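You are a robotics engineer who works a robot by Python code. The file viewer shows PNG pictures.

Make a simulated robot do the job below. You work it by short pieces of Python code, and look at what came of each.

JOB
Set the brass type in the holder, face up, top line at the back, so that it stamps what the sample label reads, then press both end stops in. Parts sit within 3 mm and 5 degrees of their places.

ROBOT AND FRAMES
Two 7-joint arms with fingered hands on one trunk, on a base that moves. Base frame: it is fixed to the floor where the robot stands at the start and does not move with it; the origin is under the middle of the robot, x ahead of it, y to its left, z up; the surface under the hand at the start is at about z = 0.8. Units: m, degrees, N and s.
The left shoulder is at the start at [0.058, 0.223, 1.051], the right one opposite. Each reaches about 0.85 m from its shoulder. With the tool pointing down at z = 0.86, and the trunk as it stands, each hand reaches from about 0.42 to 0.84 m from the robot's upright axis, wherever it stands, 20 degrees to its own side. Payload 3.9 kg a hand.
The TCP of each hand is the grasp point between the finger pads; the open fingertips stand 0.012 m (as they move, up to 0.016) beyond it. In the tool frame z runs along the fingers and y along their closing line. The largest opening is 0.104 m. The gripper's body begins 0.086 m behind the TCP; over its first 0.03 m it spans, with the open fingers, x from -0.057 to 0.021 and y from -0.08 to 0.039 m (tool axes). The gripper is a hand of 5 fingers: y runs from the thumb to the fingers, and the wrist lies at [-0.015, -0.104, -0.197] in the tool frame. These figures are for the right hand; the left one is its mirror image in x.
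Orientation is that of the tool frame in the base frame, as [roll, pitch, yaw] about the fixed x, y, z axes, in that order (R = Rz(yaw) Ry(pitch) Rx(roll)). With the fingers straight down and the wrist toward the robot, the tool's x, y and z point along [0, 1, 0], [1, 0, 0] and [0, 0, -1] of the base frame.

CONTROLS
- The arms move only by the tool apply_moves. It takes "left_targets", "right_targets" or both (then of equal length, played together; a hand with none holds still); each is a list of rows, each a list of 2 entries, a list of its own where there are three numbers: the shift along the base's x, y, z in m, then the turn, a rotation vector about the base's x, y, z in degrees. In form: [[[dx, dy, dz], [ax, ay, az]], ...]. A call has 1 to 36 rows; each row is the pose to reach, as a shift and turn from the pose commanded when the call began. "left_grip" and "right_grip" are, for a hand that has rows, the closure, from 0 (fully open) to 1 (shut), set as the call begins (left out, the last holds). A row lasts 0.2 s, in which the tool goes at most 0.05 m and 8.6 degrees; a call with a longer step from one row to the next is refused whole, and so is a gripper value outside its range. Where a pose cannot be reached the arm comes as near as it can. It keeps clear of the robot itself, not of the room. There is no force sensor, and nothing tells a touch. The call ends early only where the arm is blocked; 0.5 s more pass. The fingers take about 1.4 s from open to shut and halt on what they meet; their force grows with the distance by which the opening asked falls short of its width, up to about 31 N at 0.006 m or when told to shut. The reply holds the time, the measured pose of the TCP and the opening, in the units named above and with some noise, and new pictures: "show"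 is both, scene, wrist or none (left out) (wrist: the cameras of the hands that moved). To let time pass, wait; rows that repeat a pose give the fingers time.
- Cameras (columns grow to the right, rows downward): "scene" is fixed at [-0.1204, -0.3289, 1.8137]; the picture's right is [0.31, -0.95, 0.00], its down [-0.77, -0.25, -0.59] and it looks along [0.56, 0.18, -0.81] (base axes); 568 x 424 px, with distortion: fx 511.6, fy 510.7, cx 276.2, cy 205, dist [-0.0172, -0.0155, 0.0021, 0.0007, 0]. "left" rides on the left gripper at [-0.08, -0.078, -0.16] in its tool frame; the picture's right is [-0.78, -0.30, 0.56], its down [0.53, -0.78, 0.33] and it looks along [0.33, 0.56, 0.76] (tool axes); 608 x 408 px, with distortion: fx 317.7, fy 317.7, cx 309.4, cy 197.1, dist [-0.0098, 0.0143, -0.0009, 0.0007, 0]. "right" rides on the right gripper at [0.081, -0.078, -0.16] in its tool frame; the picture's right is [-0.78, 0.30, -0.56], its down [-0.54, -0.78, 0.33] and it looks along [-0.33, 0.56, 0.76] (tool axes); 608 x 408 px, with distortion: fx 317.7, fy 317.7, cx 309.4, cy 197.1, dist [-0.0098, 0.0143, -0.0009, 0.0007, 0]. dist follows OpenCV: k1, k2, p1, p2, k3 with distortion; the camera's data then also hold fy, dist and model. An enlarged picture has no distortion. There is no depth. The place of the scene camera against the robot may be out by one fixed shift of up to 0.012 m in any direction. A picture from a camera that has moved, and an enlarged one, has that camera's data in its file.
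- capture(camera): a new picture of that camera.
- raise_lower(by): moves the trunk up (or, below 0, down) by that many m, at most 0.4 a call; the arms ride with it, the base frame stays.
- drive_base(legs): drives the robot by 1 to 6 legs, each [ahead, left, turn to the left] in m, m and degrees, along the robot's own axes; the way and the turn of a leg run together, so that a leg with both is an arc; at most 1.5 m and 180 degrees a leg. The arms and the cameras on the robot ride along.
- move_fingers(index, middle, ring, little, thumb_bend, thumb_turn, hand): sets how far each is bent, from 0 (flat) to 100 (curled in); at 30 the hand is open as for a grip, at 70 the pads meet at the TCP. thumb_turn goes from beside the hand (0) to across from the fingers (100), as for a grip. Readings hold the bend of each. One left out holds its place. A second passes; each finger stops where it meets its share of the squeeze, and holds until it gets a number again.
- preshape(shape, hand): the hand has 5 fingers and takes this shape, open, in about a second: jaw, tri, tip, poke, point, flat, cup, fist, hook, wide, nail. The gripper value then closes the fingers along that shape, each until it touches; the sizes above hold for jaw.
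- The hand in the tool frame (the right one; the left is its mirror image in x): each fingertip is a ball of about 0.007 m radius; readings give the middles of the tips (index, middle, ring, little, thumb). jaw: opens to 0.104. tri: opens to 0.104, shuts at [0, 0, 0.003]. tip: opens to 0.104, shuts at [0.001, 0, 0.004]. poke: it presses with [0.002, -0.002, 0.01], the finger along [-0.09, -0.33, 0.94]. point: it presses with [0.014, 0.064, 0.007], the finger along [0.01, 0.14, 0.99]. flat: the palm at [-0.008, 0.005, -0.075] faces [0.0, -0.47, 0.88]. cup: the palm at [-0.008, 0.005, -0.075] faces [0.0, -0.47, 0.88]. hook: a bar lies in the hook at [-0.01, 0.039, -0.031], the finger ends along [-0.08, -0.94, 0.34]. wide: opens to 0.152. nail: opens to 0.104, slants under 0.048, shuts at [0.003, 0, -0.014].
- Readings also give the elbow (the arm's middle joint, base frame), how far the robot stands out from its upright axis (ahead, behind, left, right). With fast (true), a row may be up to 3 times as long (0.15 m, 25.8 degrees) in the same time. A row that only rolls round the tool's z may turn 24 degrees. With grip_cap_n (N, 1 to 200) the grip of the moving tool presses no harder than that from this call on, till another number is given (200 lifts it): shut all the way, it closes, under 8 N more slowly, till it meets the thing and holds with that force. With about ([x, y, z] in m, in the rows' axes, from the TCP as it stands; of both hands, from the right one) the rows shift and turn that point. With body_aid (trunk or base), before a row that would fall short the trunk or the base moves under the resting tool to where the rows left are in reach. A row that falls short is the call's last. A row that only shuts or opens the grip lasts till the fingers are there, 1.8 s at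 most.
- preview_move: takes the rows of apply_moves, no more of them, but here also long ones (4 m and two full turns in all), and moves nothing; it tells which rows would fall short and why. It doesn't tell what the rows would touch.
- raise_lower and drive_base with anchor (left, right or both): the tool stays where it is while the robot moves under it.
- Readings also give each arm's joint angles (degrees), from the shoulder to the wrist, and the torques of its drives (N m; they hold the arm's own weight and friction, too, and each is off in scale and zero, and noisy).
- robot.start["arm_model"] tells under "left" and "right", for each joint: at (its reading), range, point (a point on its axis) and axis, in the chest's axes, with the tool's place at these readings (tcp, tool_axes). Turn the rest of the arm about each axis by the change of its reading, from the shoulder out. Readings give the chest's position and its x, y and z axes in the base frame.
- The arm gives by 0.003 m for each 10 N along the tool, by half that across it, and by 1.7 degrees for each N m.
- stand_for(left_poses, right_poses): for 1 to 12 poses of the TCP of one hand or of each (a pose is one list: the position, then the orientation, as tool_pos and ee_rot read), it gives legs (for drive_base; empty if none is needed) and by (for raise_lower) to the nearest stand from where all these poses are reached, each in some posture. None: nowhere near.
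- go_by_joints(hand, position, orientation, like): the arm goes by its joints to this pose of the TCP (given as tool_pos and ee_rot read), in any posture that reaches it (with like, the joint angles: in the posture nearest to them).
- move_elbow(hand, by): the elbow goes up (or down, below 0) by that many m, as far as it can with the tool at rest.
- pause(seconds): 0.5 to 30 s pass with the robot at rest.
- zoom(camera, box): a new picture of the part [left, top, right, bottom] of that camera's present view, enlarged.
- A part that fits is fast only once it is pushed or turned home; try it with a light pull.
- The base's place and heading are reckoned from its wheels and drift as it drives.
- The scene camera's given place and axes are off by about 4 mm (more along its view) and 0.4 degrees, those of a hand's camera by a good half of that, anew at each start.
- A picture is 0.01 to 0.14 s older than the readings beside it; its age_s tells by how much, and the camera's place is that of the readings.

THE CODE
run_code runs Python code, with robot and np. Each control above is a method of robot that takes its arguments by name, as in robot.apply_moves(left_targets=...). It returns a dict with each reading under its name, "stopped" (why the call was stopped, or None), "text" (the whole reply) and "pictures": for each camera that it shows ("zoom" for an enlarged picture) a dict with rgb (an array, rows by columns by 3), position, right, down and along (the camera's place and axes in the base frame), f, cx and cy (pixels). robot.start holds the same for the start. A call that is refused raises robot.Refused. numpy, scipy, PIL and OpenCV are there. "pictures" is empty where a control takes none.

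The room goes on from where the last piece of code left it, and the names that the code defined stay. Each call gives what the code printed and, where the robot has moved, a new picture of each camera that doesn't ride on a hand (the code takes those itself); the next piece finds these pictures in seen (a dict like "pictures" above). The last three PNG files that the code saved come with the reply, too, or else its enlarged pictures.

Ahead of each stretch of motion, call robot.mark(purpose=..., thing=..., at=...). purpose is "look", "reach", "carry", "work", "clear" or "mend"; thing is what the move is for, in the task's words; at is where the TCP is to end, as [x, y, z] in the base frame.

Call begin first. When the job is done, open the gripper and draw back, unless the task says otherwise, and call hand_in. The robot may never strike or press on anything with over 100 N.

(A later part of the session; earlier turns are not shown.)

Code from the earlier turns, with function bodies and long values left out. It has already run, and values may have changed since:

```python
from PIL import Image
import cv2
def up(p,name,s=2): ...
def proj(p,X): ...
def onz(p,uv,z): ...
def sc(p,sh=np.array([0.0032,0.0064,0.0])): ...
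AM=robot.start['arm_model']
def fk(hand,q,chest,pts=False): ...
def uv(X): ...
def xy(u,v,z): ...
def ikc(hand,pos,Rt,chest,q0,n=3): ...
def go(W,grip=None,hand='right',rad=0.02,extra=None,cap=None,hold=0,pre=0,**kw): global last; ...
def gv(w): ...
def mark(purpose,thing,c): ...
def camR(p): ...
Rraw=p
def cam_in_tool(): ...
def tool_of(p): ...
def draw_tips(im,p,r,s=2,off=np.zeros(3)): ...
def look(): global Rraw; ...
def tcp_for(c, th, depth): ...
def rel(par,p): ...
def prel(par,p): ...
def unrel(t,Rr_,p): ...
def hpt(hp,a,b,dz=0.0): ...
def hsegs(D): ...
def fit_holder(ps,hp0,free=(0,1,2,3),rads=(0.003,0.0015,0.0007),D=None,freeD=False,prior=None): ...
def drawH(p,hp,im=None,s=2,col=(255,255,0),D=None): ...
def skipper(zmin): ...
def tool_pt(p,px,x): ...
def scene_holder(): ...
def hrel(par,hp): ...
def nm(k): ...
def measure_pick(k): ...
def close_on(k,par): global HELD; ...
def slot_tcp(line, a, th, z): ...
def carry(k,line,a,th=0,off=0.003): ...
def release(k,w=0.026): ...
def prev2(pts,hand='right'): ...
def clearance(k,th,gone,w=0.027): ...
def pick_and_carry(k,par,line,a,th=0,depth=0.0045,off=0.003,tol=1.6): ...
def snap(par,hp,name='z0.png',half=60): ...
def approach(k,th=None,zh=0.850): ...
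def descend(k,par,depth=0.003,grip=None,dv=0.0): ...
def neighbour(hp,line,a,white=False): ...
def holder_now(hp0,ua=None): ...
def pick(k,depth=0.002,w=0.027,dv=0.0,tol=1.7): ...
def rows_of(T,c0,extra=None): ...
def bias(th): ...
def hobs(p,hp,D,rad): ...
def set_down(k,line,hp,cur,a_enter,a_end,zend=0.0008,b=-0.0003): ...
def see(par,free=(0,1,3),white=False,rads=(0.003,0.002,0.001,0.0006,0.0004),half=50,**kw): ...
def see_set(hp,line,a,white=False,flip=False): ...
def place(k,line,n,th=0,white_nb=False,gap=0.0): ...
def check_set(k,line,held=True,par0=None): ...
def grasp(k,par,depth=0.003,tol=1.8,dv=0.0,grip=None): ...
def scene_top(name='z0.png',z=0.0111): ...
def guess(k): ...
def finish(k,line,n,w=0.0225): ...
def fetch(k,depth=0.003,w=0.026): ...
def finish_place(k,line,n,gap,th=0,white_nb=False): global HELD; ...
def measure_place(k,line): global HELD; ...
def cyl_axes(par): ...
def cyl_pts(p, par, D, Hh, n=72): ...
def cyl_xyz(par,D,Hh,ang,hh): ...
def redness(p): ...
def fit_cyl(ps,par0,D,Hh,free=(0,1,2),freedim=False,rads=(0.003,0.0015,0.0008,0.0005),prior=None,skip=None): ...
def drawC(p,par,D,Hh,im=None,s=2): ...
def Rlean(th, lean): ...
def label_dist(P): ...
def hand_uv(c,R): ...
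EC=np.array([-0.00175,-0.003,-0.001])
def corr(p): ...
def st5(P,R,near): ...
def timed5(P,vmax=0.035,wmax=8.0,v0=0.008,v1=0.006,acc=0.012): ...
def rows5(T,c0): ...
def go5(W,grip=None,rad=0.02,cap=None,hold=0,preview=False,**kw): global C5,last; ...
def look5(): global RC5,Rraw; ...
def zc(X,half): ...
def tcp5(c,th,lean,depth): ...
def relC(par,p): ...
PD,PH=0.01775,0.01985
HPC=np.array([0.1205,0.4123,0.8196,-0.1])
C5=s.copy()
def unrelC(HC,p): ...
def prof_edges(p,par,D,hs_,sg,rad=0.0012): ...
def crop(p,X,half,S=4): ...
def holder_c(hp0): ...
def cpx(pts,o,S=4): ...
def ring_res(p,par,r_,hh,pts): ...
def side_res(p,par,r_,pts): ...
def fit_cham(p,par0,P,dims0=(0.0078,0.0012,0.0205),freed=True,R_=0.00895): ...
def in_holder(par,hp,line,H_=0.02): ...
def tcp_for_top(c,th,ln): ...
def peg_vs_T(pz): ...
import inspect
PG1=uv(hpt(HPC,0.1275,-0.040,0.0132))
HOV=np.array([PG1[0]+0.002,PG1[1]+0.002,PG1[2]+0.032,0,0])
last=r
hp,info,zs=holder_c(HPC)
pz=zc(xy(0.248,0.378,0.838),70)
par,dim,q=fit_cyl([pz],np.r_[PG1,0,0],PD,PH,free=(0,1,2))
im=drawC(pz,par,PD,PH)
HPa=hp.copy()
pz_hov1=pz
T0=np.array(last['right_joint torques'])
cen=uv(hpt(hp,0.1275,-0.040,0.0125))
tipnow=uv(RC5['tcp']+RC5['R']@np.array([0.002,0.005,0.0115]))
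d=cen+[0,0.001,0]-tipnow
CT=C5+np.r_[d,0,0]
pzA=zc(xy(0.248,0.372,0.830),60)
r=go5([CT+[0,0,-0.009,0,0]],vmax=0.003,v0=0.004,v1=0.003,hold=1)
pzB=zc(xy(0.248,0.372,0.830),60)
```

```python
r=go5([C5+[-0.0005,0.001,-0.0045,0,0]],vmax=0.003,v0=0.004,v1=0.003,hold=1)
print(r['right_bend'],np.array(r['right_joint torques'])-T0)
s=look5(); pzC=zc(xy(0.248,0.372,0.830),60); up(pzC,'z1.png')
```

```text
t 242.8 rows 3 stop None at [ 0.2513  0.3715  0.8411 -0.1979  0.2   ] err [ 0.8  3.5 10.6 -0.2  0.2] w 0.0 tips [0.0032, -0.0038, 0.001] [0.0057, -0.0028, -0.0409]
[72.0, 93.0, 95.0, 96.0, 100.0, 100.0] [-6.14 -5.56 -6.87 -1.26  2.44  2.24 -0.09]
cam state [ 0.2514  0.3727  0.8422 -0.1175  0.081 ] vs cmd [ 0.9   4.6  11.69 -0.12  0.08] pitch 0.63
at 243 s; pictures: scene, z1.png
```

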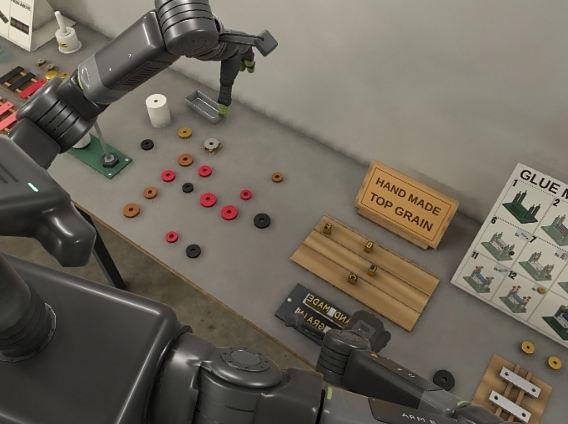

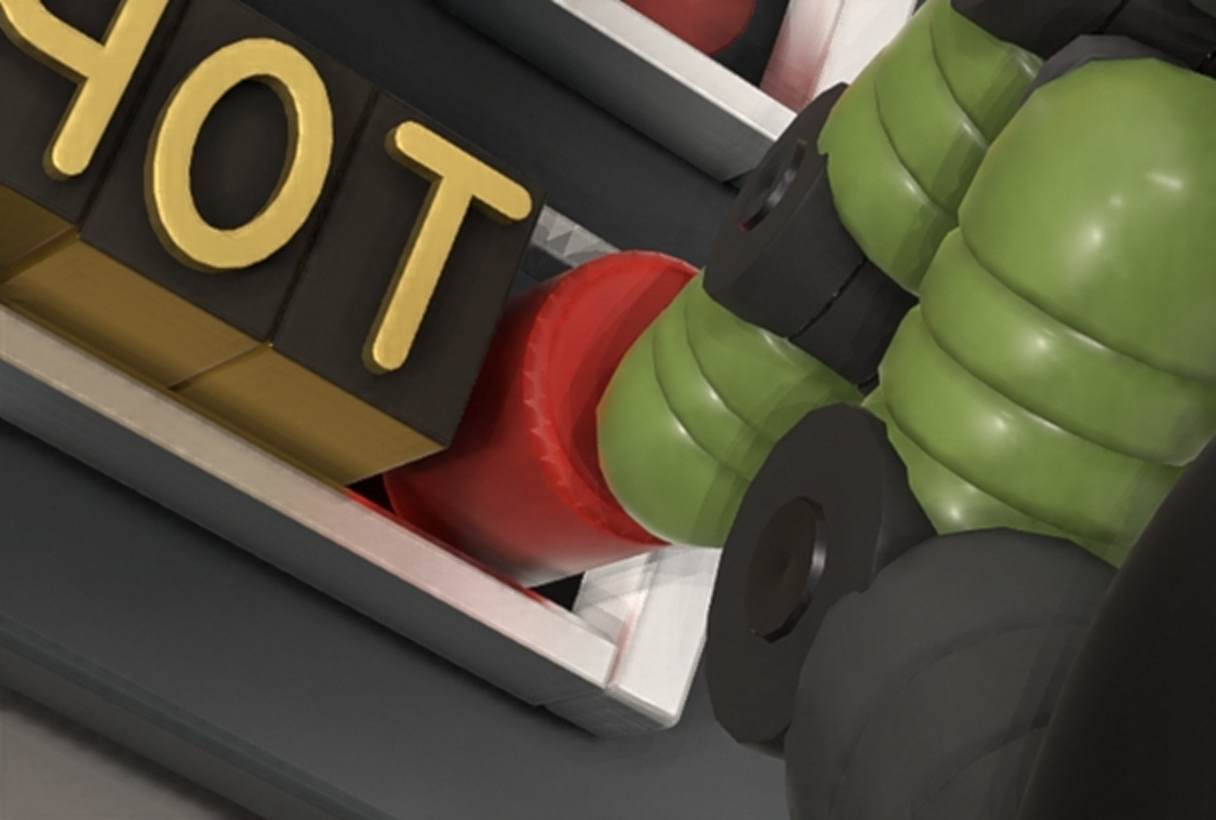

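```python
H2=np.array([0.2500,0.3722,0.860,0,0])
mark('clear','end stop (front line)',H2)
go5([C5+[0,0,0.016,0,0],H2],rad=0.005,vmax=0.015,v0=0.008,v1=0.006)
r=robot.preshape(shape='tip',hand='right'); last=r
print(r['right_fingertips'],r['right_bend'],r['right_width'])
s=look5()
hp,info,zs=holder_c(HPC); print(hp,info)
pz=zc(xy(0.248,0.378,0.838),70)
par,dim,q=fit_cyl([pz],np.r_[uv(hpt(hp,0.1275,-0.04,0.0115)),0,0],PD,PH,free=(0,1)); print(par,q, in_holder(par,hp,1)*1e3)
par0,dim,q=fit_cyl([pz_hov1],np.r_[uv(hpt(HPa,0.1275,-0.04,0.0115)),0,0],PD,PH,free=(0,1)); print('before',par0,q, in_holder(par0,HPa,1)*1e3)
up(pz,'z1.png'); pz_hov2=pz
```

```text
t 243.9 rows 3 stop None at [ 0.2486  0.372   0.8599 -0.1     0.    ] err [-1.4 -0.2 -0.1 -0.1  0. ] w 0.0 tips [0.0022, 0.001, 0.0023] [0.0057, -0.0028, -0.0409]
[[0.0007, 0.0584, 0.0037], [-0.0092, -0.0041, -0.0472], [-0.025, -0.0069, -0.0554], [-0.0358, -0.0096, -0.0615], [-0.0003, -0.0572, 0.0024]] [31.0, 93.0, 95.0, 96.0, 34.0, 98.0] 0.0981
cam state [0.2477 0.3723 0.8589 0.     0.01  ] vs cmd [-2.27  0.1  -1.08  0.    0.01] pitch -0.22
[0.1192 0.412  0.8192 0.0161] (178, 179, [11, 0, 25, 0, 0, 21, 0, 25, 37, 0, 11, 0, 0, 25, 0, 16])
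[0.2473 0.3725 0.8307 0.     0.    ] (42, 49) [[128.0758   0.4829  11.5   ]
 [128.0758   0.4829  -8.5   ]]
before [0.2472 0.3708 0.8309 0.     0.    ] (41, 45) [[126.815    0.1197  11.5   ]
 [126.815    0.1197  -8.5   ]]
at 245 s; pictures: scene, z1.png
```

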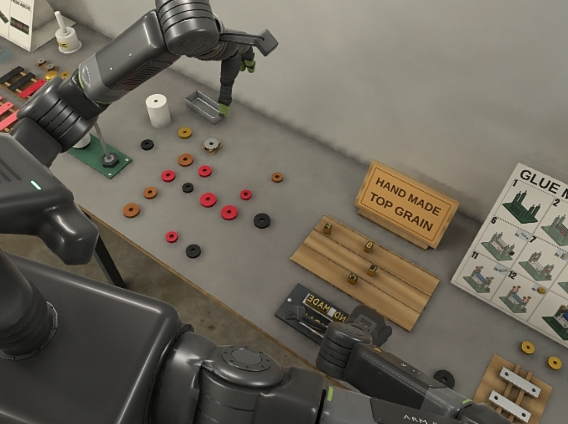

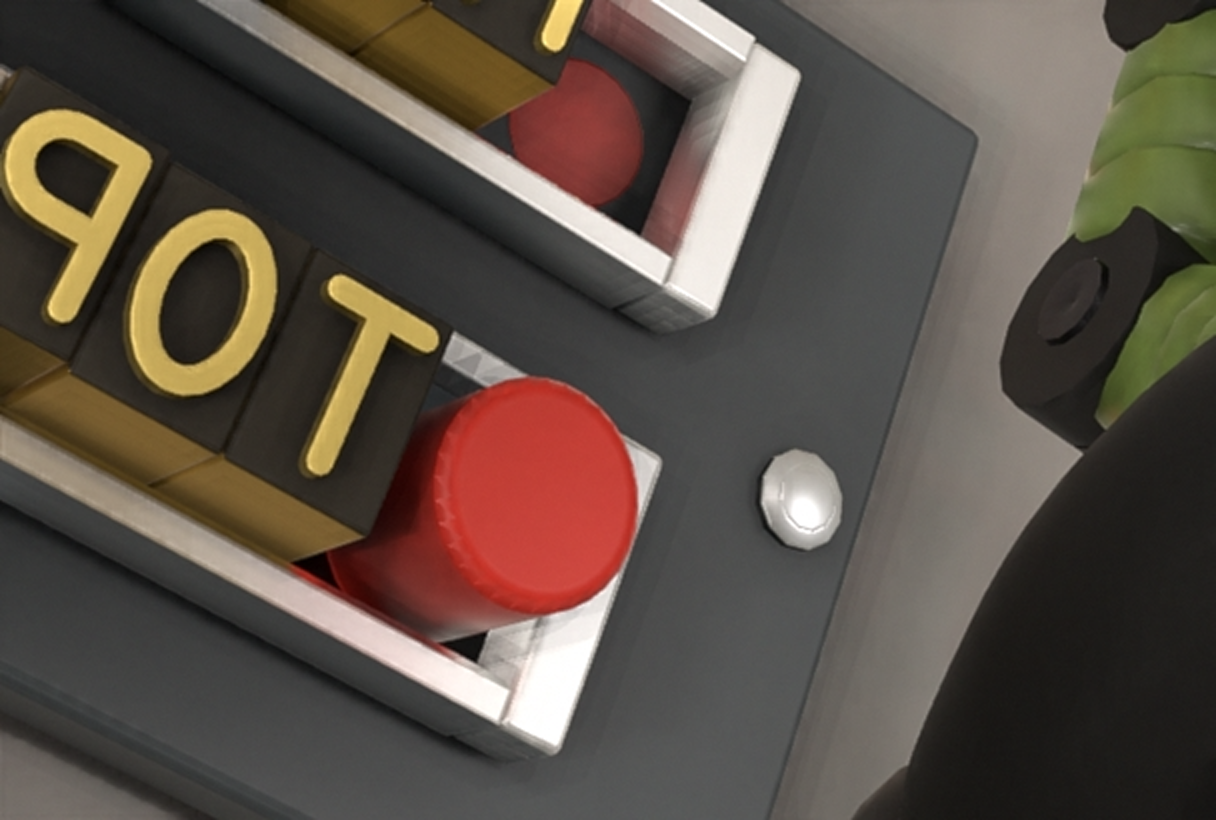

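```python
G=np.array([0.2500,0.3722,0.8308,0,0])
mark('reach','end stop (front line)',G)
go5([G],grip=gv(0.027),cap=200,vmax=0.006,v0=0.005,v1=0.004)
s=look5(); pzA=zc(xy(0.248,0.372,0.828),60); up(pzA,'z0.png')
```

```text
t 246.3 rows 5 stop None at [ 0.2487  0.3715  0.8295 -0.0995 -0.1   ] err [-1.3 -0.7 -1.3 -0.1 -0.1] w 0.0291 tips [0.0006, 0.0194, 0.0038] [-0.0005, -0.0219, 0.0027]
cam state [ 0.249   0.3721  0.829  -0.0634  0.1271] vs cmd [-0.97 -0.14 -1.82 -0.06  0.13] pitch -0.22
at 246 s; pictures: scene, z0.png
```

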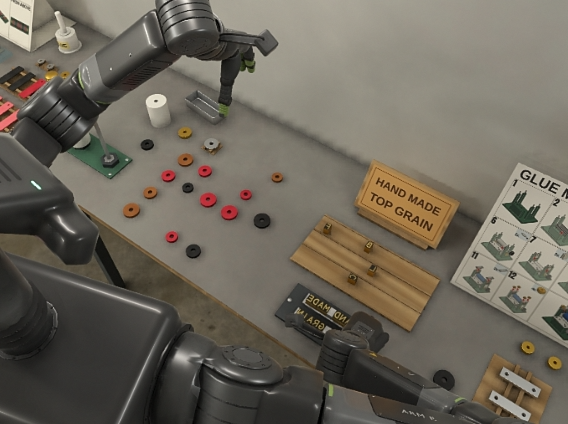

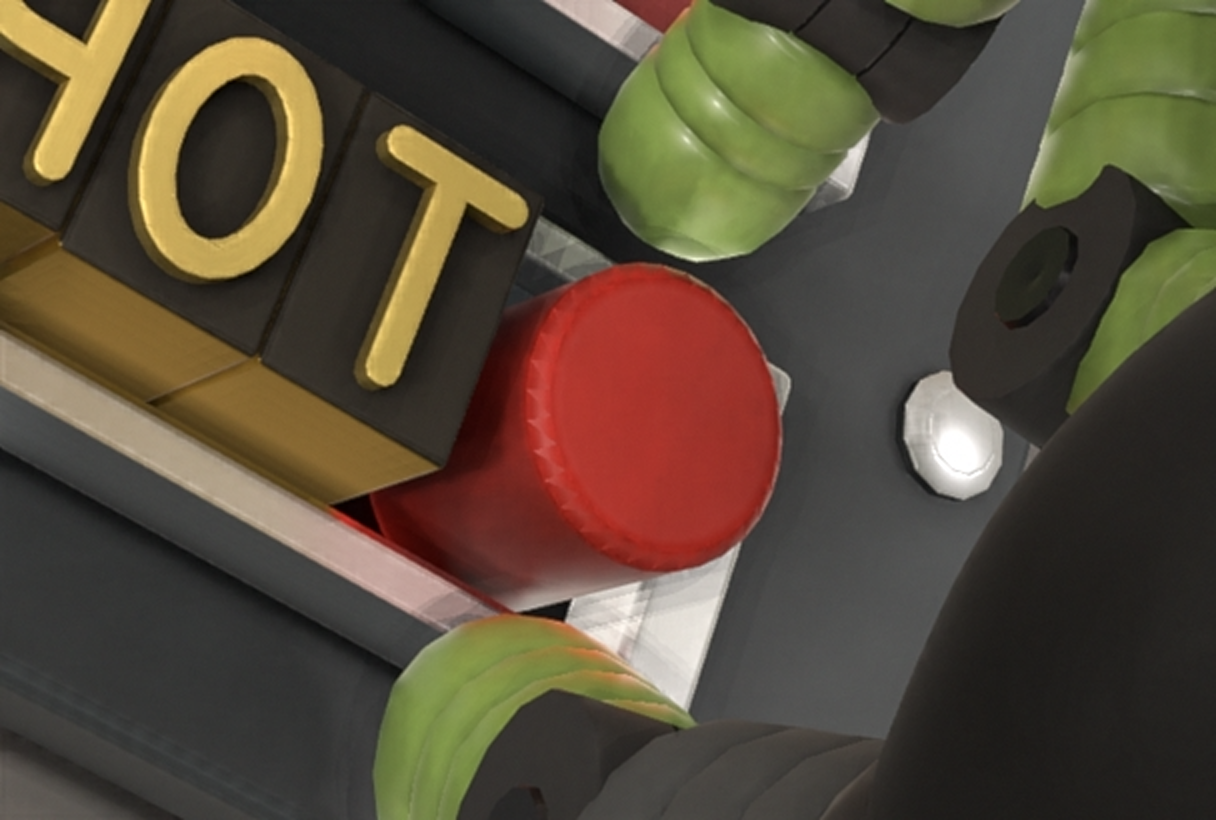

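```python
mark('work','end stop (front line)',G+[0,0,0.004,0,0])
go5([C5+[0,0,0.0002,0,0]],grip=1.0,cap=3)
s=look5(); pzA=zc(xy(0.248,0.372,0.828),60); up(pzA,'z0.png')
go5([C5+[0,0,0.004,0,0]],vmax=0.002,v0=0.003,v1=0.003)
s=look5(); pzB=zc(xy(0.248,0.372,0.828),60); up(pzB,'z1.png')
```

```text
t 247.0 rows 1 stop None at [ 0.2489  0.3713  0.8308  0.     -0.    ] err [-1.1 -0.9 -0.2  0.  -0. ] w 0.0192 tips [0.001, 0.0141, 0.0037] [-0.0001, -0.0172, 0.0034]
cam state [ 0.2486  0.372   0.8291 -0.0587  0.074 ] vs cmd [-1.38 -0.16 -1.87 -0.06  0.07] pitch -0.28
t 247.8 rows 3 stop None at [ 0.2483  0.3726  0.8314  0.     -0.    ] err [-1.7  0.4 -3.6  0.  -0. ] w 0.0162 tips [-0.0002, 0.0139, 0.0047] [0.0007, -0.0169, 0.0038]
cam state [ 0.2488  0.3726  0.8323 -0.0371 -0.0144] vs cmd [-1.21  0.35 -2.68 -0.04 -0.01] pitch -0.19
at 248 s; pictures: scene, z0.png, z1.png
```

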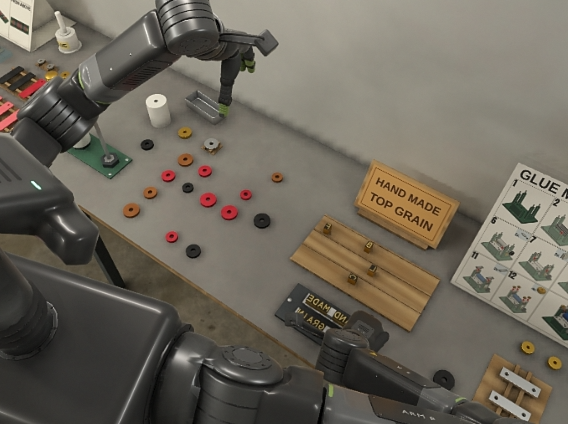

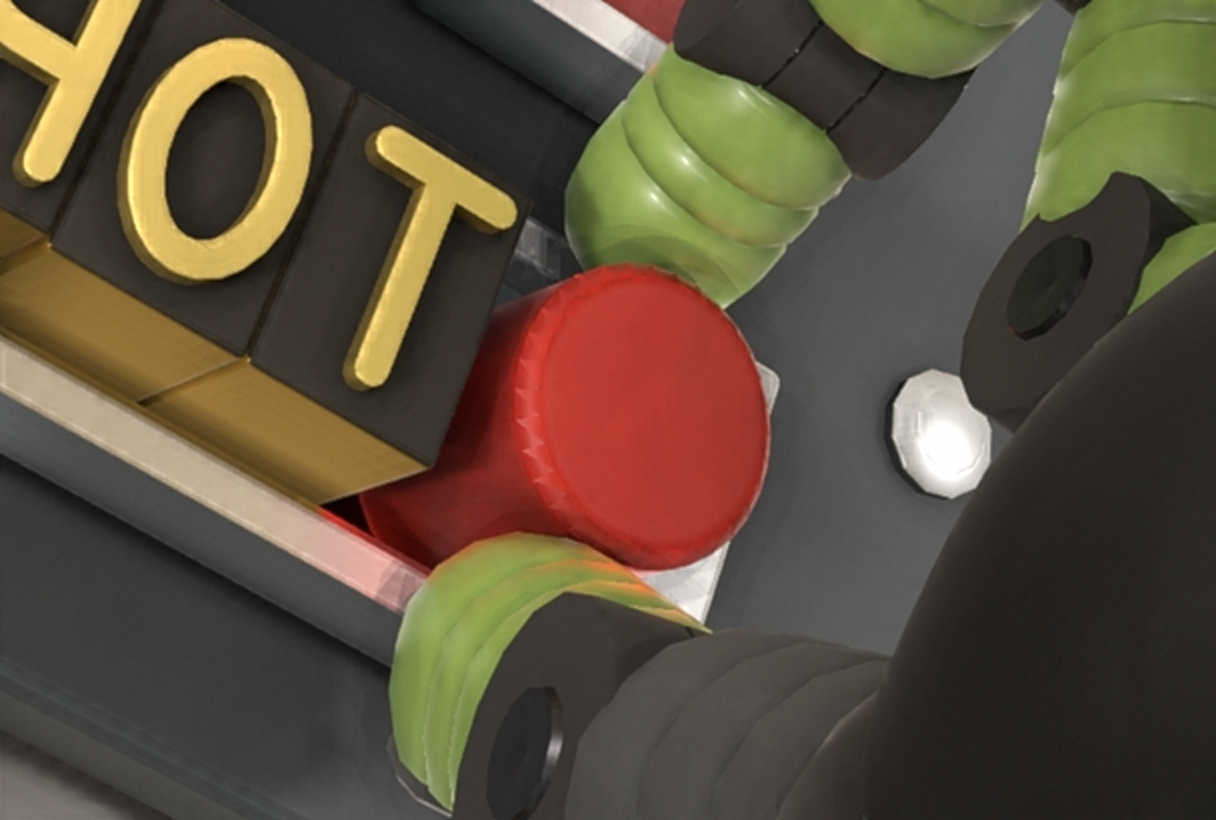

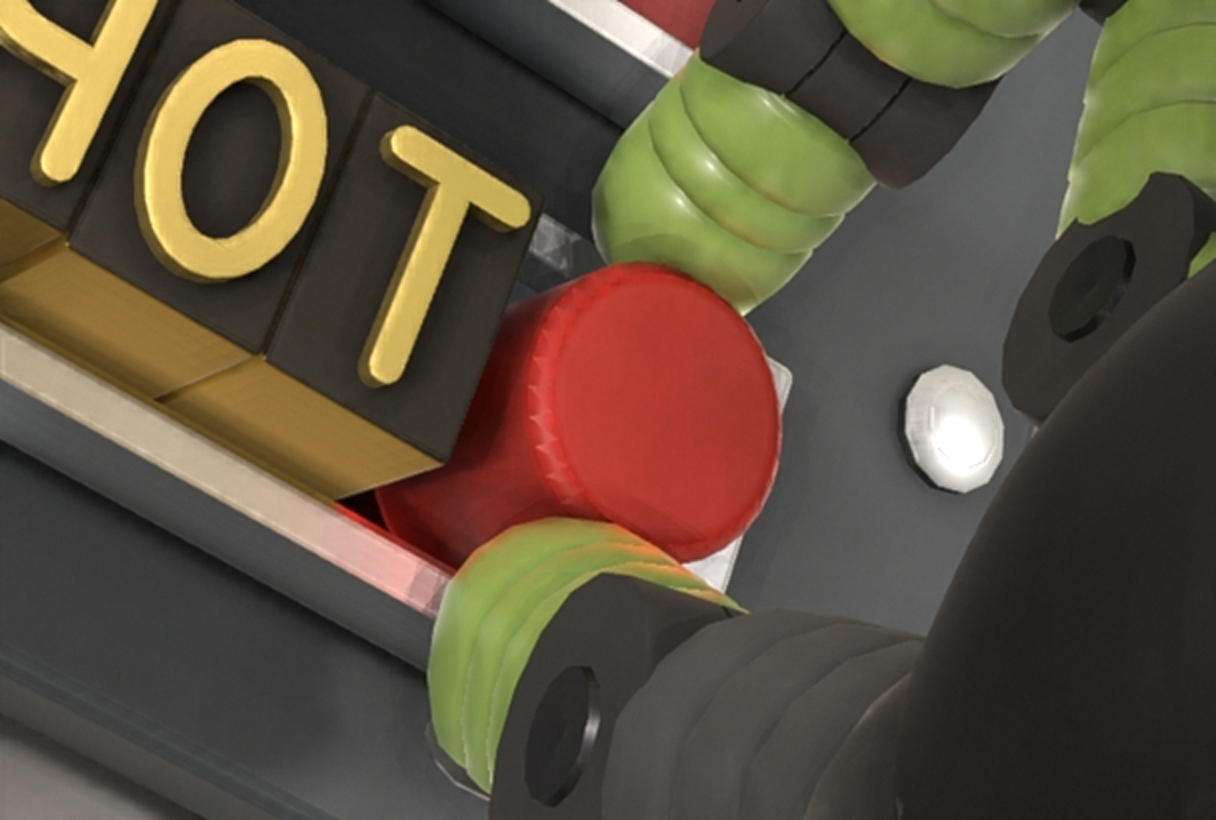

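```python
L=robot.capture(camera='left')['pictures']['left']; up(L,'z0.png')
up(robot.start['pictures']['scene'],'z1.png')
print(robot.start['stands out'], robot.start['chest position'])
s=look5(); up(Rraw,'z2.png')
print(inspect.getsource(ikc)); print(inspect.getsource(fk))
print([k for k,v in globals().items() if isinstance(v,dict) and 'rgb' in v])
```

```text
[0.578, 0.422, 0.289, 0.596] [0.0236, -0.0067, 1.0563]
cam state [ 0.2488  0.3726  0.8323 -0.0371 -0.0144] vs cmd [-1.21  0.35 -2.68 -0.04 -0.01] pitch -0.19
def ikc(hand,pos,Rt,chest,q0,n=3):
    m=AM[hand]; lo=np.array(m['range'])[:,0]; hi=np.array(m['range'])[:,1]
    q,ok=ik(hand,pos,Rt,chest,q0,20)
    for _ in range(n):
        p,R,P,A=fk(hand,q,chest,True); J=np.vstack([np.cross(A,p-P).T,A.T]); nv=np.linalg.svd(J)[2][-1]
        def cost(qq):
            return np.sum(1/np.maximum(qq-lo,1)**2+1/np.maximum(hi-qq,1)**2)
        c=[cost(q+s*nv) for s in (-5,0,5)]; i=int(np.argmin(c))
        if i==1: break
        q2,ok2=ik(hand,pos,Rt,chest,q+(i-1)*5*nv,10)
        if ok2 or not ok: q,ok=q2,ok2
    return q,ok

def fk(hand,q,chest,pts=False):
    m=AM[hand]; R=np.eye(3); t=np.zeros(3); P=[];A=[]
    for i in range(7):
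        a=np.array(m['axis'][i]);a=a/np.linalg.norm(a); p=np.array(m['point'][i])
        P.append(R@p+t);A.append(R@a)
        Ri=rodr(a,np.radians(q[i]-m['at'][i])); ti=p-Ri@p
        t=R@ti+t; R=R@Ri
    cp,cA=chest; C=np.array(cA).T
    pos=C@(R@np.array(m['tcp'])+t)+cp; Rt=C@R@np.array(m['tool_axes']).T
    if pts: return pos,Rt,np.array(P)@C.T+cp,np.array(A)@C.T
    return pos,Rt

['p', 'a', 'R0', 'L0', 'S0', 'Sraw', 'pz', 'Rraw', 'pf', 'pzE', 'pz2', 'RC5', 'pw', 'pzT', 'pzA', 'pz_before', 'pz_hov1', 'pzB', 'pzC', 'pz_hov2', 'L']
at 248 s; pictures: z0.png, z1.png, z2.png
```

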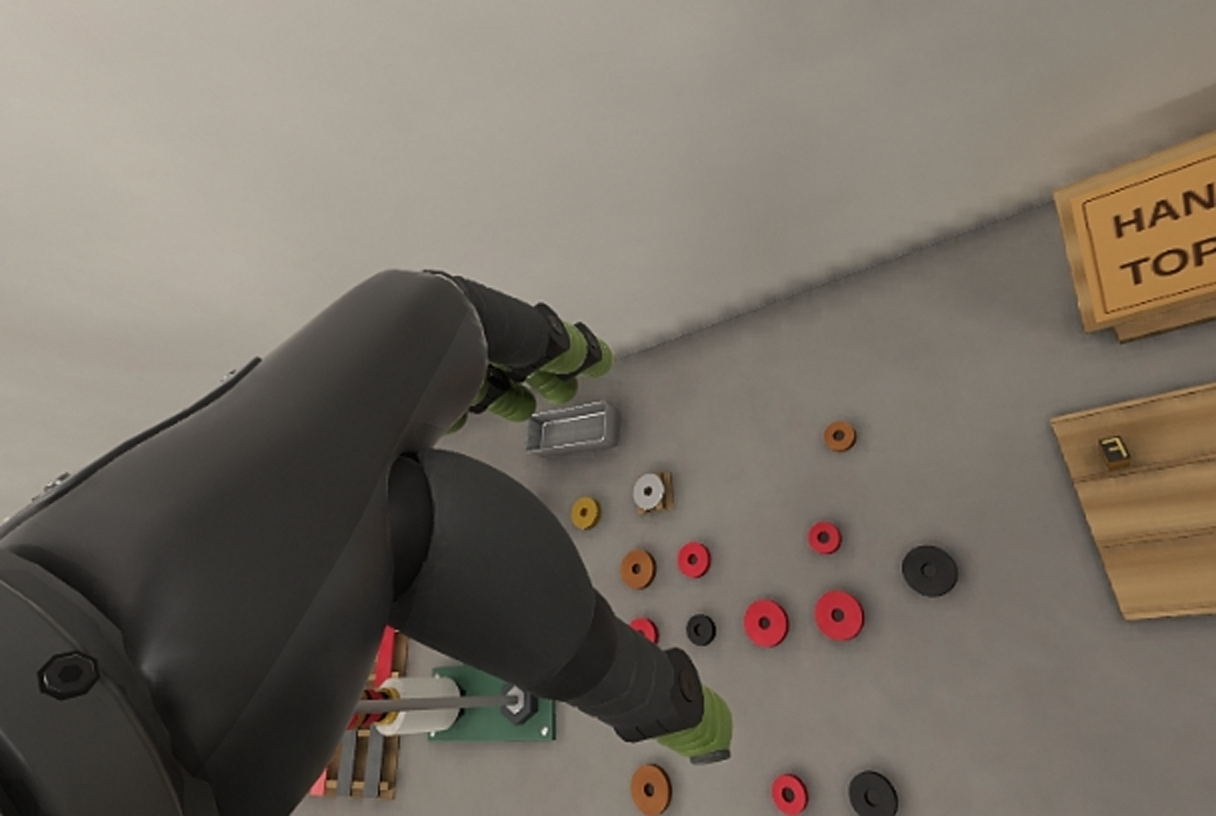

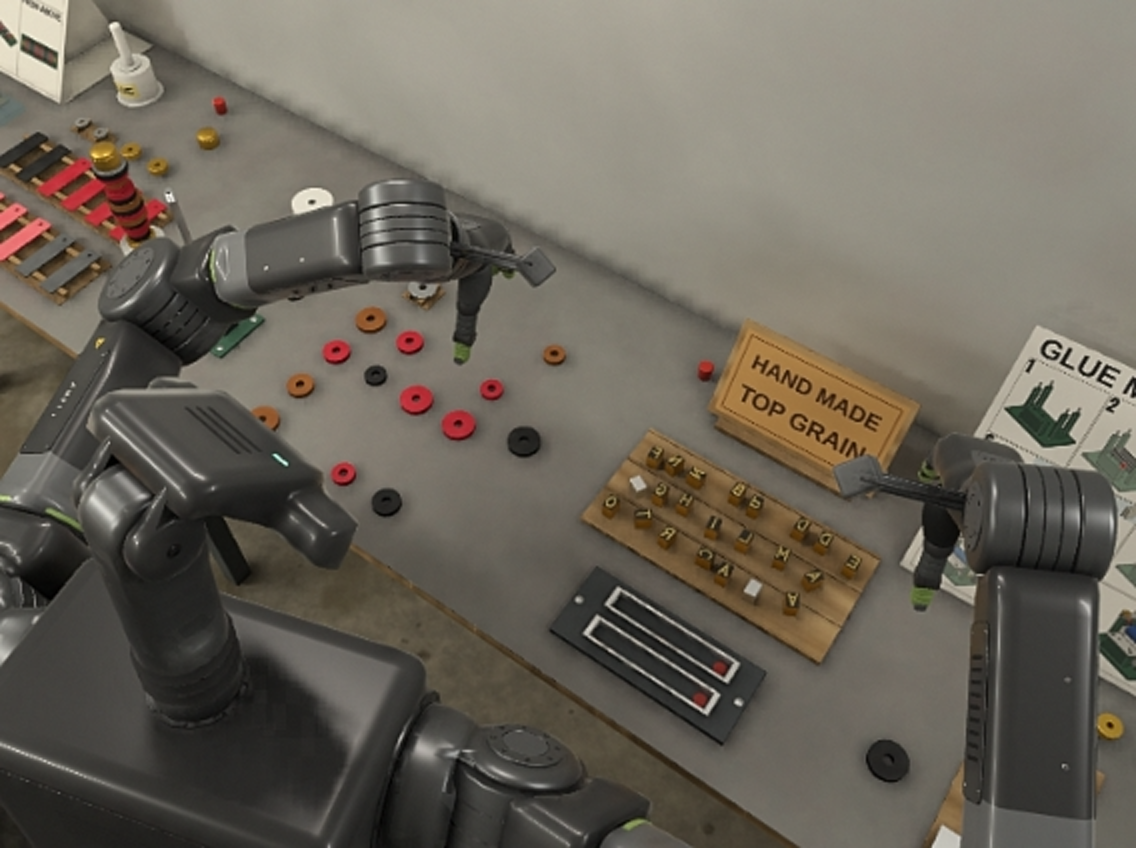

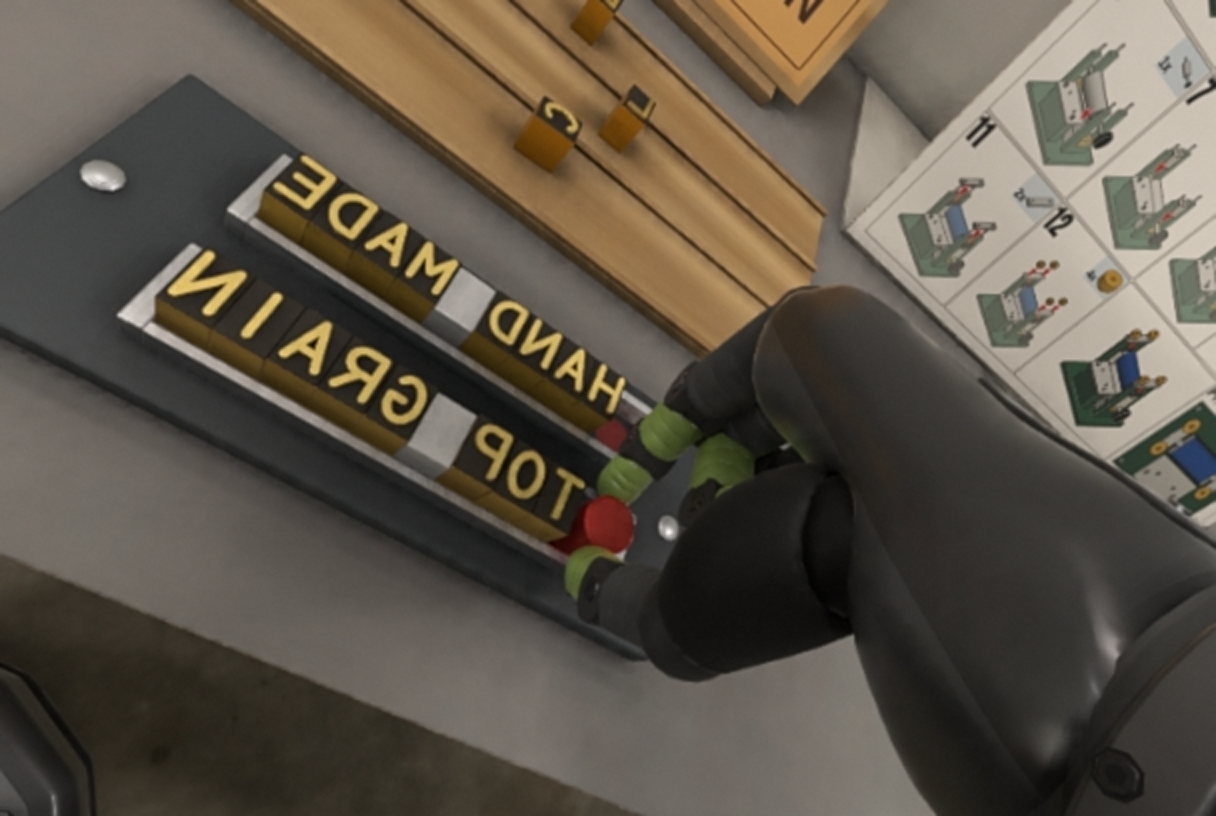

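```python
for px in [(46,400),(44,378),(20,345),(2,332)]:
    print(px,[onz(Rraw,px,z)[:2].round(3).tolist() for z in (0.1,0.2,0.3)],[uv(onz(Rraw,px,z))[:2].round(3).tolist() for z in (0.1,0.2,0.3)])
Sraw=robot.capture(camera='scene')['pictures']['scene']
z1=robot.zoom(camera='scene',box=[60,190,180,310])['pictures']['zoom']; 
im=np.clip((z1['rgb']/255.)**0.6*255,0,255).astype(np.uint8); Image.fromarray(cv2.resize(im,None,fx=2,fy=2,interpolation=cv2.INTER_CUBIC)).save('z0.png'); print(im.shape)
z2=robot.zoom(camera='right',box=[0,290,160,408])['pictures']['zoom']
im=np.clip((z2['rgb']/255.)**0.5*255,0,255).astype(np.uint8); Image.fromarray(cv2.resize(im,None,fx=2,fy=2,interpolation=cv2.INTER_CUBIC)).save('z1.png')
S00=sc(robot.start['pictures']['scene'])
for px in [(119,292),(124.5,286)]: print('leg',uv(onz(S00,px,0.0)))
```

```text
(46, 400) [[0.112, -0.233], [0.126, -0.235], [0.139, -0.237]] [[0.189, 0.177], [0.187, 0.19], [0.184, 0.203]]
(44, 378) [[0.149, -0.217], [0.159, -0.221], [0.168, -0.224]] [[0.163, 0.208], [0.163, 0.217], [0.164, 0.227]]
(20, 345) [[0.206, -0.16], [0.209, -0.17], [0.212, -0.18]] [[0.091, 0.245], [0.1, 0.25], [0.109, 0.256]]
(2, 332) [[0.228, -0.126], [0.228, -0.14], [0.229, -0.154]] [[0.052, 0.255], [0.065, 0.26], [0.078, 0.264]]
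(421, 568, 3)
leg [-0.6761  0.3597  0.    ]
leg [-0.6772  0.3908 -0.    ]
at 248 s; pictures: z0.png, z1.png
```

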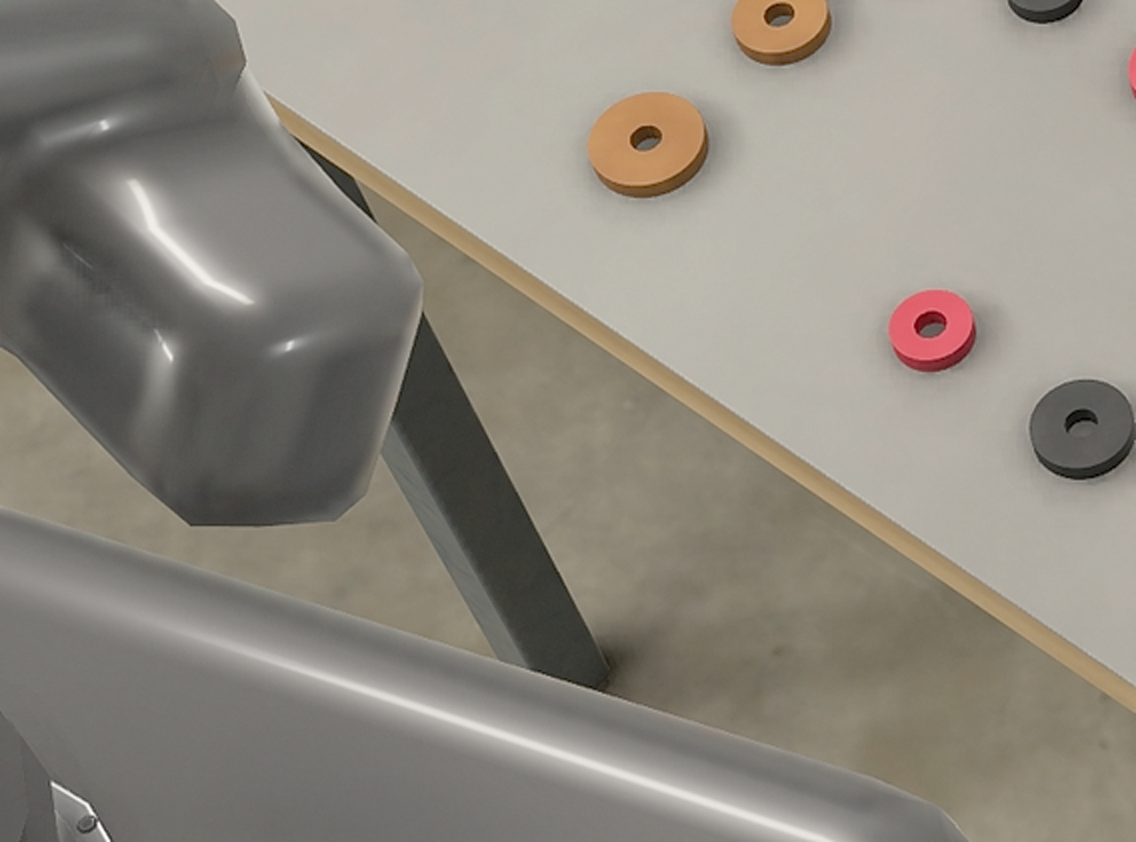

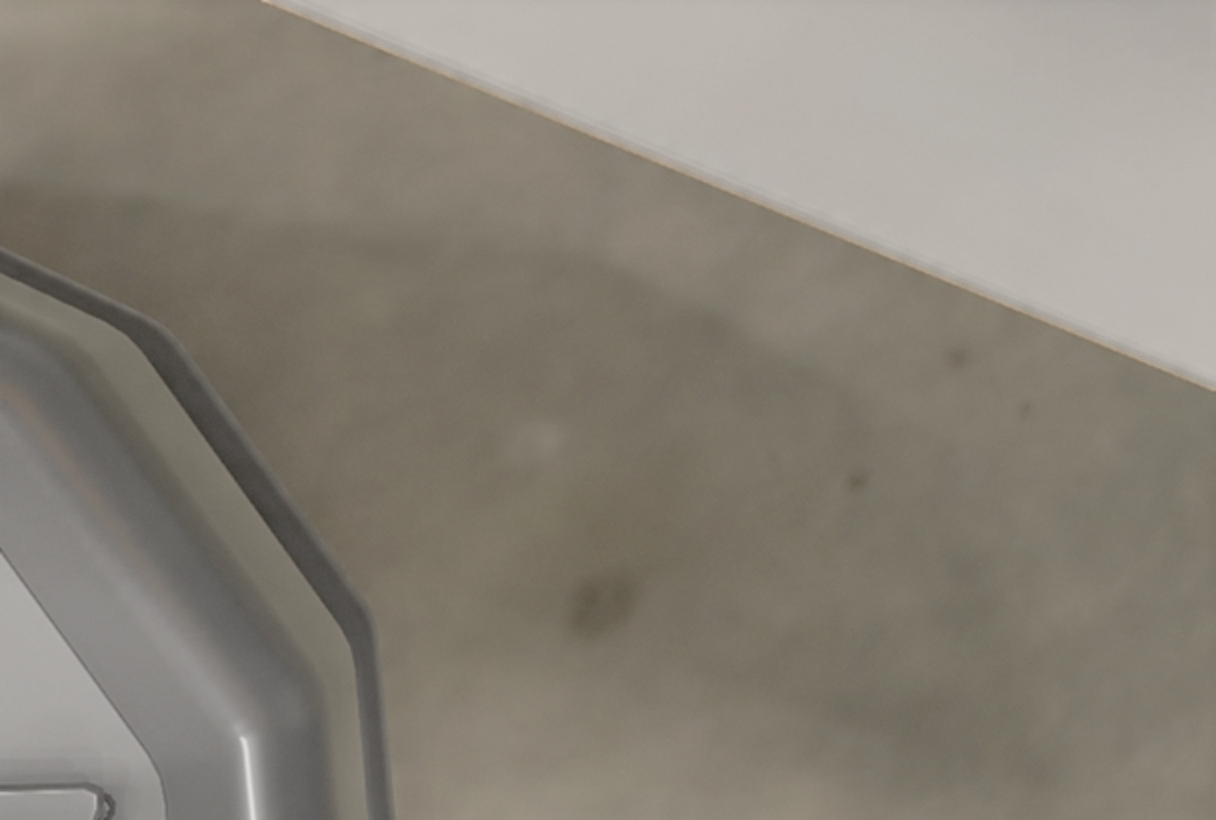

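```python
def height(p,pb,pt,zb=0.81):
    B=onz(p,pb,zb); zs=np.arange(0.8,1.2,0.001); e=[np.linalg.norm(proj(p,np.r_[B[:2],z])-pt) for z in zs]; i=int(np.argmin(e)); return uv(B).round(3),round(zs[i],3),round(e[i],1)
print('rod',height(S00,(110,160),(84,95),0.82))
print('stack',height(S00,(82,141),(52,75),0.81))
print('glue brush',height(S00,(70,47),(57,12),0.80))
print('roll',height(S00,(160,120),(156,101),0.80))
print('card', uv(onz(S00,(30,50),0.8)), uv(onz(S00,(75,23),0.8)))
for px in [(2,152),(35,176),(180,277),(420,422)]: print('edge',uv(onz(S00,px,0.8)))
print('floor dark',uv(onz(S00,(0,188),0)))
chest=(np.array(last['chest position']),np.array(last['chest axes'])); q0=np.array(last['right_joint angles'])
for pose in ([0.25,0.372,0.832,0,0],[0.10,0.55,1.0,0,0],[0.02,0.60,1.03,0,0],[0.02,0.70,1.0,0,0],[0.02,0.755,0.95,0,0],[0.02,0.755,0.85,0,0],[0.02,0.755,0.813,0,0],[0.08,0.755,0.813,0,0]):
    q,ok=ikc('right',xy(*pose[:3]),Rlean(pose[3],pose[4]),chest,q0); p_,R_,P,A=fk('right',q,chest,True)
    print(pose,ok,q.round(0),'elbow',uv(P[3]).round(2),'wrist',uv(P[5]).round(2),uv(P[6]).round(2))
    if ok: q0=q
print(AM['right']['range'])
print(robot.stand_for(right_poses=[[list(xy(-0.8365,0.757,0.813)),[180,0,72.6]],[list(xy(-0.8365,0.757,0.90)),[180,0,72.6]]])['text'] if False else '')
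```

```text
rod (array([-0.506,  0.442,  0.82 ]), np.float64(1.041), np.float64(0.3))
stack (array([-0.626,  0.451,  0.81 ]), np.float64(1.035), np.float64(0.8))
glue brush (array([-0.98 ,  0.713,  0.8  ]), np.float64(0.926), np.float64(0.3))
roll (array([-0.517,  0.636,  0.8  ]), np.float64(0.87), np.float64(0.8))
card [-1.0744  0.6296  0.8   ] [-1.0666  0.8098  0.8   ]
edge [-0.7819  0.3041  0.8   ]
edge [-0.6417  0.3015  0.8   ]
edge [-0.1424  0.2992  0.8   ]
edge [0.4286 0.3297 0.8   ]
floor dark [-1.4936  0.4134  0.    ]
[0.25, 0.372, 0.832, 0, 0] True [ 31.  85. -81. 135.   4. -60. 101.] elbow [0.51 0.2  1.19] wrist [0.27 0.27 1.03] [0.27 0.3  0.99]
[0.1, 0.55, 1.0, 0, 0] True [ 71.  55. -72. 114.  45. -85.  73.] elbow [0.4  0.34 1.17] wrist [0.11 0.45 1.2 ] [0.12 0.48 1.15]
[0.02, 0.6, 1.03, 0, 0] True [ 85.  40. -83.  96.  51. -83.  74.] elbow [0.32 0.39 1.21] wrist [0.03 0.5  1.23] [0.04 0.53 1.18]
[0.02, 0.7, 1.0, 0, 0] True [ 83.  31. -83.  68.  52. -70.  59.] elbow [0.27 0.4  1.2 ] wrist [0.03 0.6  1.2 ] [0.04 0.63 1.15]
[0.02, 0.755, 0.95, 0, 0] True [ 76.  20. -72.  42.  46. -61.  45.] elbow [0.21 0.4  1.16] wrist [0.03 0.65 1.15] [0.04 0.68 1.1 ]
[0.02, 0.755, 0.85, 0, 0] True [ 69.  11. -69.  25.  42. -47.  41.] elbow [0.16 0.39 1.12] wrist [0.03 0.65 1.05] [0.04 0.68 1.  ]
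[0.02, 0.755, 0.813, 0, 0] False [ 70.   1. -60.   4.  41. -36.  30.] elbow [0.11 0.37 1.12] wrist [0.03 0.64 1.01] [0.03 0.68 0.97]
[0.08, 0.755, 0.813, 0, 0] True [ 64.  17. -64.  27.  41. -43.  36.] elbow [0.2  0.38 1.1 ] wrist [0.09 0.65 1.01] [0.1  0.68 0.97]
[[-66.0, 170.0], [-23.0, 147.0], [-147.0, 147.0], [2.0, 144.0], [-164.0, 164.0], [-115.0, 115.0], [-172.0, 172.0]]
at 248 s; pictures: none, as the robot has not moved
```

```python
print(EC)
print(AM['left']['range'])
qL=np.array(last['left_joint angles'])
def chk(du,poses,q0):
    for pose in poses:
        q,ok=ikc('left',xy(pose[0]-du,pose[1],pose[2]),Rlean(pose[3],pose[4]),chest,q0,n=8); p_,R_,P,A=fk('left',q,chest,True); o=np.array([du,0,0])
        print(pose,ok,q.round(0),'sh',(uv(P[1])+o).round(2),'elbow',(uv(P[3])+o).round(2),'wrist',(uv(P[5])+o).round(2))
        if ok: q0=q
    return q0
for du in (-0.5,-0.6):
    print(du); q1=chk(du,[[-0.6,0.58,1.15,0,0],[-0.8,0.65,1.1,0,0],[-0.8365,0.755,0.95,0,0],[-0.8365,0.755,0.85,0,0],[-0.8365,0.755,0.815,0,0]],qL)
for du in (0,0.1,0.2,0.3):
    print(du); q2=chk(du,[[du-0.2,0.6,1.1,0,0],[0.15,0.45,0.95,0,0],[0.248,0.412,0.87,0,0],[0.248,0.412,0.83,0,0]],q1)
```

```text
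[-0.0018 -0.003  -0.001 ]
[[-66.0, 170.0], [-23.0, 147.0], [-147.0, 147.0], [2.0, 144.0], [-164.0, 164.0], [-115.0, 115.0], [-172.0, 172.0]]
-0.5
[-0.6, 0.58, 1.15, 0, 0] True [ 98.   3. -79.  66.  66. -77.  46.] sh [-0.72 -0.05  1.23] elbow [-0.81  0.26  1.28] wrist [-0.62  0.48  1.35]
[-0.8, 0.65, 1.1, 0, 0] True [ 93.   9. -77.  37.  74. -64.  11.] sh [-0.72 -0.05  1.23] elbow [-0.85  0.25  1.25] wrist [-0.82  0.55  1.3 ]
[-0.8365, 0.755, 0.95, 0, 0] False [ 79.  -5. -84.   4.  92. -45. -13.] sh [-0.72 -0.05  1.23] elbow [-0.77  0.27  1.17] wrist [-0.83  0.55  1.1 ]
[-0.8365, 0.755, 0.85, 0, 0] False [ 69.  -4. -87.   4. 100. -38. -17.] sh [-0.72 -0.05  1.23] elbow [-0.77  0.25  1.11] wrist [-0.83  0.52  1.  ]
[-0.8365, 0.755, 0.815, 0, 0] False [ 65.  -4. -87.   4. 102. -35. -19.] sh [-0.72 -0.05  1.23] elbow [-0.76  0.24  1.09] wrist [-0.82  0.51  0.96]
-0.6
[-0.6, 0.58, 1.15, 0, 0] True [101. -11. -82.  55.  66. -77.  51.] sh [-0.82 -0.05  1.23] elbow [-0.83  0.27  1.29] wrist [-0.62  0.48  1.35]
[-0.8, 0.65, 1.1, 0, 0] True [ 94.   3. -81.  42.  71. -65.  24.] sh [-0.82 -0.05  1.23] elbow [-0.91  0.26  1.25] wrist [-0.82  0.55  1.3 ]
[-0.8365, 0.755, 0.95, 0, 0] False [ 79. -12. -90.   4.  90. -44.  -2.] sh [-0.82 -0.05  1.23] elbow [-0.82  0.27  1.17] wrist [-0.85  0.57  1.11]
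[-0.8365, 0.755, 0.85, 0, 0] False [ 69. -11. -97.   4.  99. -37.  -4.] sh [-0.82 -0.05  1.23] elbow [-0.83  0.25  1.11] wrist [-0.86  0.53  1.  ]
[-0.8365, 0.755, 0.815, 0, 0] False [ 66. -10. -98.   4. 102. -34.  -6.] sh [-0.82 -0.05  1.23] elbow [-0.83  0.24  1.09] wrist [-0.86  0.52  0.97]
0
[-0.2, 0.6, 1.1, 0, 0] True [ 94.  14. -82.  65.  68. -69.  37.] sh [-0.22 -0.05  1.23] elbow [-0.37  0.24  1.25] wrist [-0.22  0.5   1.3 ]
[0.15, 0.45, 0.95, 0, 0] False [ 62. -21. -78.  73.  22. -92.  71.] sh [-0.22 -0.05  1.23] elbow [-0.17  0.24  1.09] wrist [0.11 0.36 1.14]
[0.248, 0.412, 0.87, 0, 0] False [ 55. -21. -95.  66.  24. -98.  85.] sh [-0.22 -0.05  1.23] elbow [-0.16  0.22  1.06] wrist [0.12 0.33 1.01]
[0.248, 0.412, 0.83, 0, 0] False [ 53. -21. -99.  61.  23. -93.  86.] sh [-0.22 -0.05  1.23] elbow [-0.16  0.21  1.04] wrist [0.12 0.32 0.97]
0.1
[-0.1, 0.6, 1.1, 0, 0] True [ 94.  14. -82.  65.  68. -69.  37.] sh [-0.12 -0.05  1.23] elbow [-0.27  0.24  1.25] wrist [-0.12  0.5   1.3 ]
[0.15, 0.45, 0.95, 0, 0] True [ 77.  -6. -92.  89.  40. -82.  81.] sh [-0.12 -0.05  1.23] elbow [-0.16  0.26  1.15] wrist [0.13 0.35 1.15]
[0.248, 0.412, 0.87, 0, 0] False [ 56. -21. -90.  74.  20. -85.  78.] sh [-0.12 -0.05  1.23] elbow [-0.06  0.22  1.06] wrist [0.23 0.31 1.07]
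[0.248, 0.412, 0.83, 0, 0] False [ 50. -21. -90.  70.  14. -80.  76.] sh [-0.12 -0.05  1.23] elbow [-0.05  0.21  1.04] wrist [0.23 0.31 1.03]
0.2
[0.0, 0.6, 1.1, 0, 0] True [ 94.  14. -82.  65.  68. -69.  37.] sh [-0.02 -0.05  1.23] elbow [-0.17  0.24  1.25] wrist [-0.02  0.5   1.3 ]
[0.15, 0.45, 0.95, 0, 0] True [ 82.  10. -96. 100.  44. -76.  80.] sh [-0.02 -0.05  1.23] elbow [-0.15  0.24  1.18] wrist [0.13 0.35 1.15]
[0.248, 0.412, 0.87, 0, 0] True [ 62.  -4. -93.  92.  26. -84.  81.] sh [-0.02 -0.05  1.23] elbow [-0.06  0.23  1.08] wrist [0.23 0.31 1.07]
[0.248, 0.412, 0.83, 0, 0] True [ 54.  -4. -91.  88.  18. -81.  77.] sh [-0.02 -0.05  1.23] elbow [-0.05  0.21  1.04] wrist [0.23 0.31 1.03]
0.3
[0.09999999999999998, 0.6, 1.1, 0, 0] True [ 94.  14. -82.  65.  68. -69.  37.] sh [ 0.08 -0.05  1.23] elbow [-0.07  0.24  1.25] wrist [0.08 0.5  1.3 ]
[0.15, 0.45, 0.95, 0, 0] True [ 78.  26. -91. 106.  43. -72.  70.] sh [ 0.08 -0.05  1.23] elbow [-0.13  0.19  1.17] wrist [0.13 0.35 1.15]
[0.248, 0.412, 0.87, 0, 0] True [ 64.  13. -92. 103.  27. -79.  78.] sh [ 0.08 -0.05  1.23] elbow [-0.05  0.21  1.08] wrist [0.23 0.31 1.07]
[0.248, 0.412, 0.83, 0, 0] True [ 55.  12. -89.  99.  20. -77.  74.] sh [ 0.08 -0.05  1.23] elbow [-0.04  0.19  1.04] wrist [0.23 0.31 1.03]
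at 248 s; pictures: none, as the robot has not moved
```

```python
q0=np.array(last['right_joint angles'])
for pose in ([0.25,0.372,0.87,0,0],[0.23,0.5,1.03,0,0],[0.22,0.58,1.11,0,0],[0.215,0.70,1.0,0,0],[0.215,0.742,0.9,0,0],[0.215,0.742,0.85,0,0],[0.215,0.742,0.813,0,0],[0.215,0.76,0.813,0,0],[0.215,0.775,0.813,0,0]):
    q,ok=ikc('right',xy(*pose[:3]),Rlean(pose[3],pose[4]),chest,q0,n=8); p_,R_,P,A=fk('right',q,chest,True)
    print(pose,ok,q.round(0),'sh',uv(P[1]).round(2),'elbow',uv(P[3]).round(2),'wrist',uv(P[5]).round(2))
    if ok: q0=q
TRAV=np.array([0.22,0.58,1.11,0,0])
T=go5([C5+[0,0,0.05,0,0],TRAV],rad=0.04,preview=True,vmax=0.045)
print(uv(np.array(last['left_tool_pos'])),uv(np.array(last['left_elbow'])))
```

```text
[0.25, 0.372, 0.87, 0, 0] True [ 23.  90. -68. 140.  10. -61.  97.] sh [0.21 0.08 1.23] elbow [0.52 0.19 1.22] wrist [0.27 0.27 1.07]
[0.23, 0.5, 1.03, 0, 0] True [ 63.  82. -61. 127.  55. -76.  64.] sh [0.21 0.08 1.23] elbow [0.5  0.23 1.21] wrist [0.24 0.4  1.23]
[0.22, 0.58, 1.11, 0, 0] True [ 95.  71. -82. 108.  66. -80.  54.] sh [0.21 0.08 1.23] elbow [0.46 0.29 1.24] wrist [0.23 0.48 1.31]
[0.215, 0.7, 1.0, 0, 0] True [ 73.  55. -68.  77.  55. -66.  41.] sh [0.21 0.08 1.23] elbow [0.4  0.34 1.18] wrist [0.23 0.6  1.2 ]
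[0.215, 0.742, 0.9, 0, 0] True [ 62.  43. -58.  57.  48. -55.  32.] sh [0.21 0.08 1.23] elbow [0.34 0.36 1.12] wrist [0.23 0.64 1.1 ]
[0.215, 0.742, 0.85, 0, 0] True [ 57.  39. -55.  51.  45. -49.  30.] sh [0.21 0.08 1.23] elbow [0.33 0.35 1.09] wrist [0.23 0.64 1.05]
[0.215, 0.742, 0.813, 0, 0] True [ 54.  35. -52.  44.  43. -45.  27.] sh [0.21 0.08 1.23] elbow [0.31 0.35 1.08] wrist [0.23 0.64 1.01]
[0.215, 0.76, 0.813, 0, 0] True [ 58.  31. -51.  32.  46. -42.  20.] sh [0.21 0.08 1.23] elbow [0.28 0.37 1.09] wrist [0.23 0.66 1.01]
[0.215, 0.775, 0.813, 0, 0] True [ 64.  22. -38.  14.  42. -38.   5.] sh [0.21 0.08 1.23] elbow [0.23 0.38 1.1 ] wrist [0.23 0.67 1.01]
11 every row is in reach
right fingertips at the last pose, as now bent (base frame): [[0.501, -0.386, 1.105], [0.481, -0.389, 1.162], [0.474, -0.404, 1.169], [0.47, -0.414, 1.175], [0.472, -0.377, 1.106]]
[-0.1023  0.4945  1.2258] [-0.2966  0.2642  1.2335]
at 248 s; pictures: scene
```

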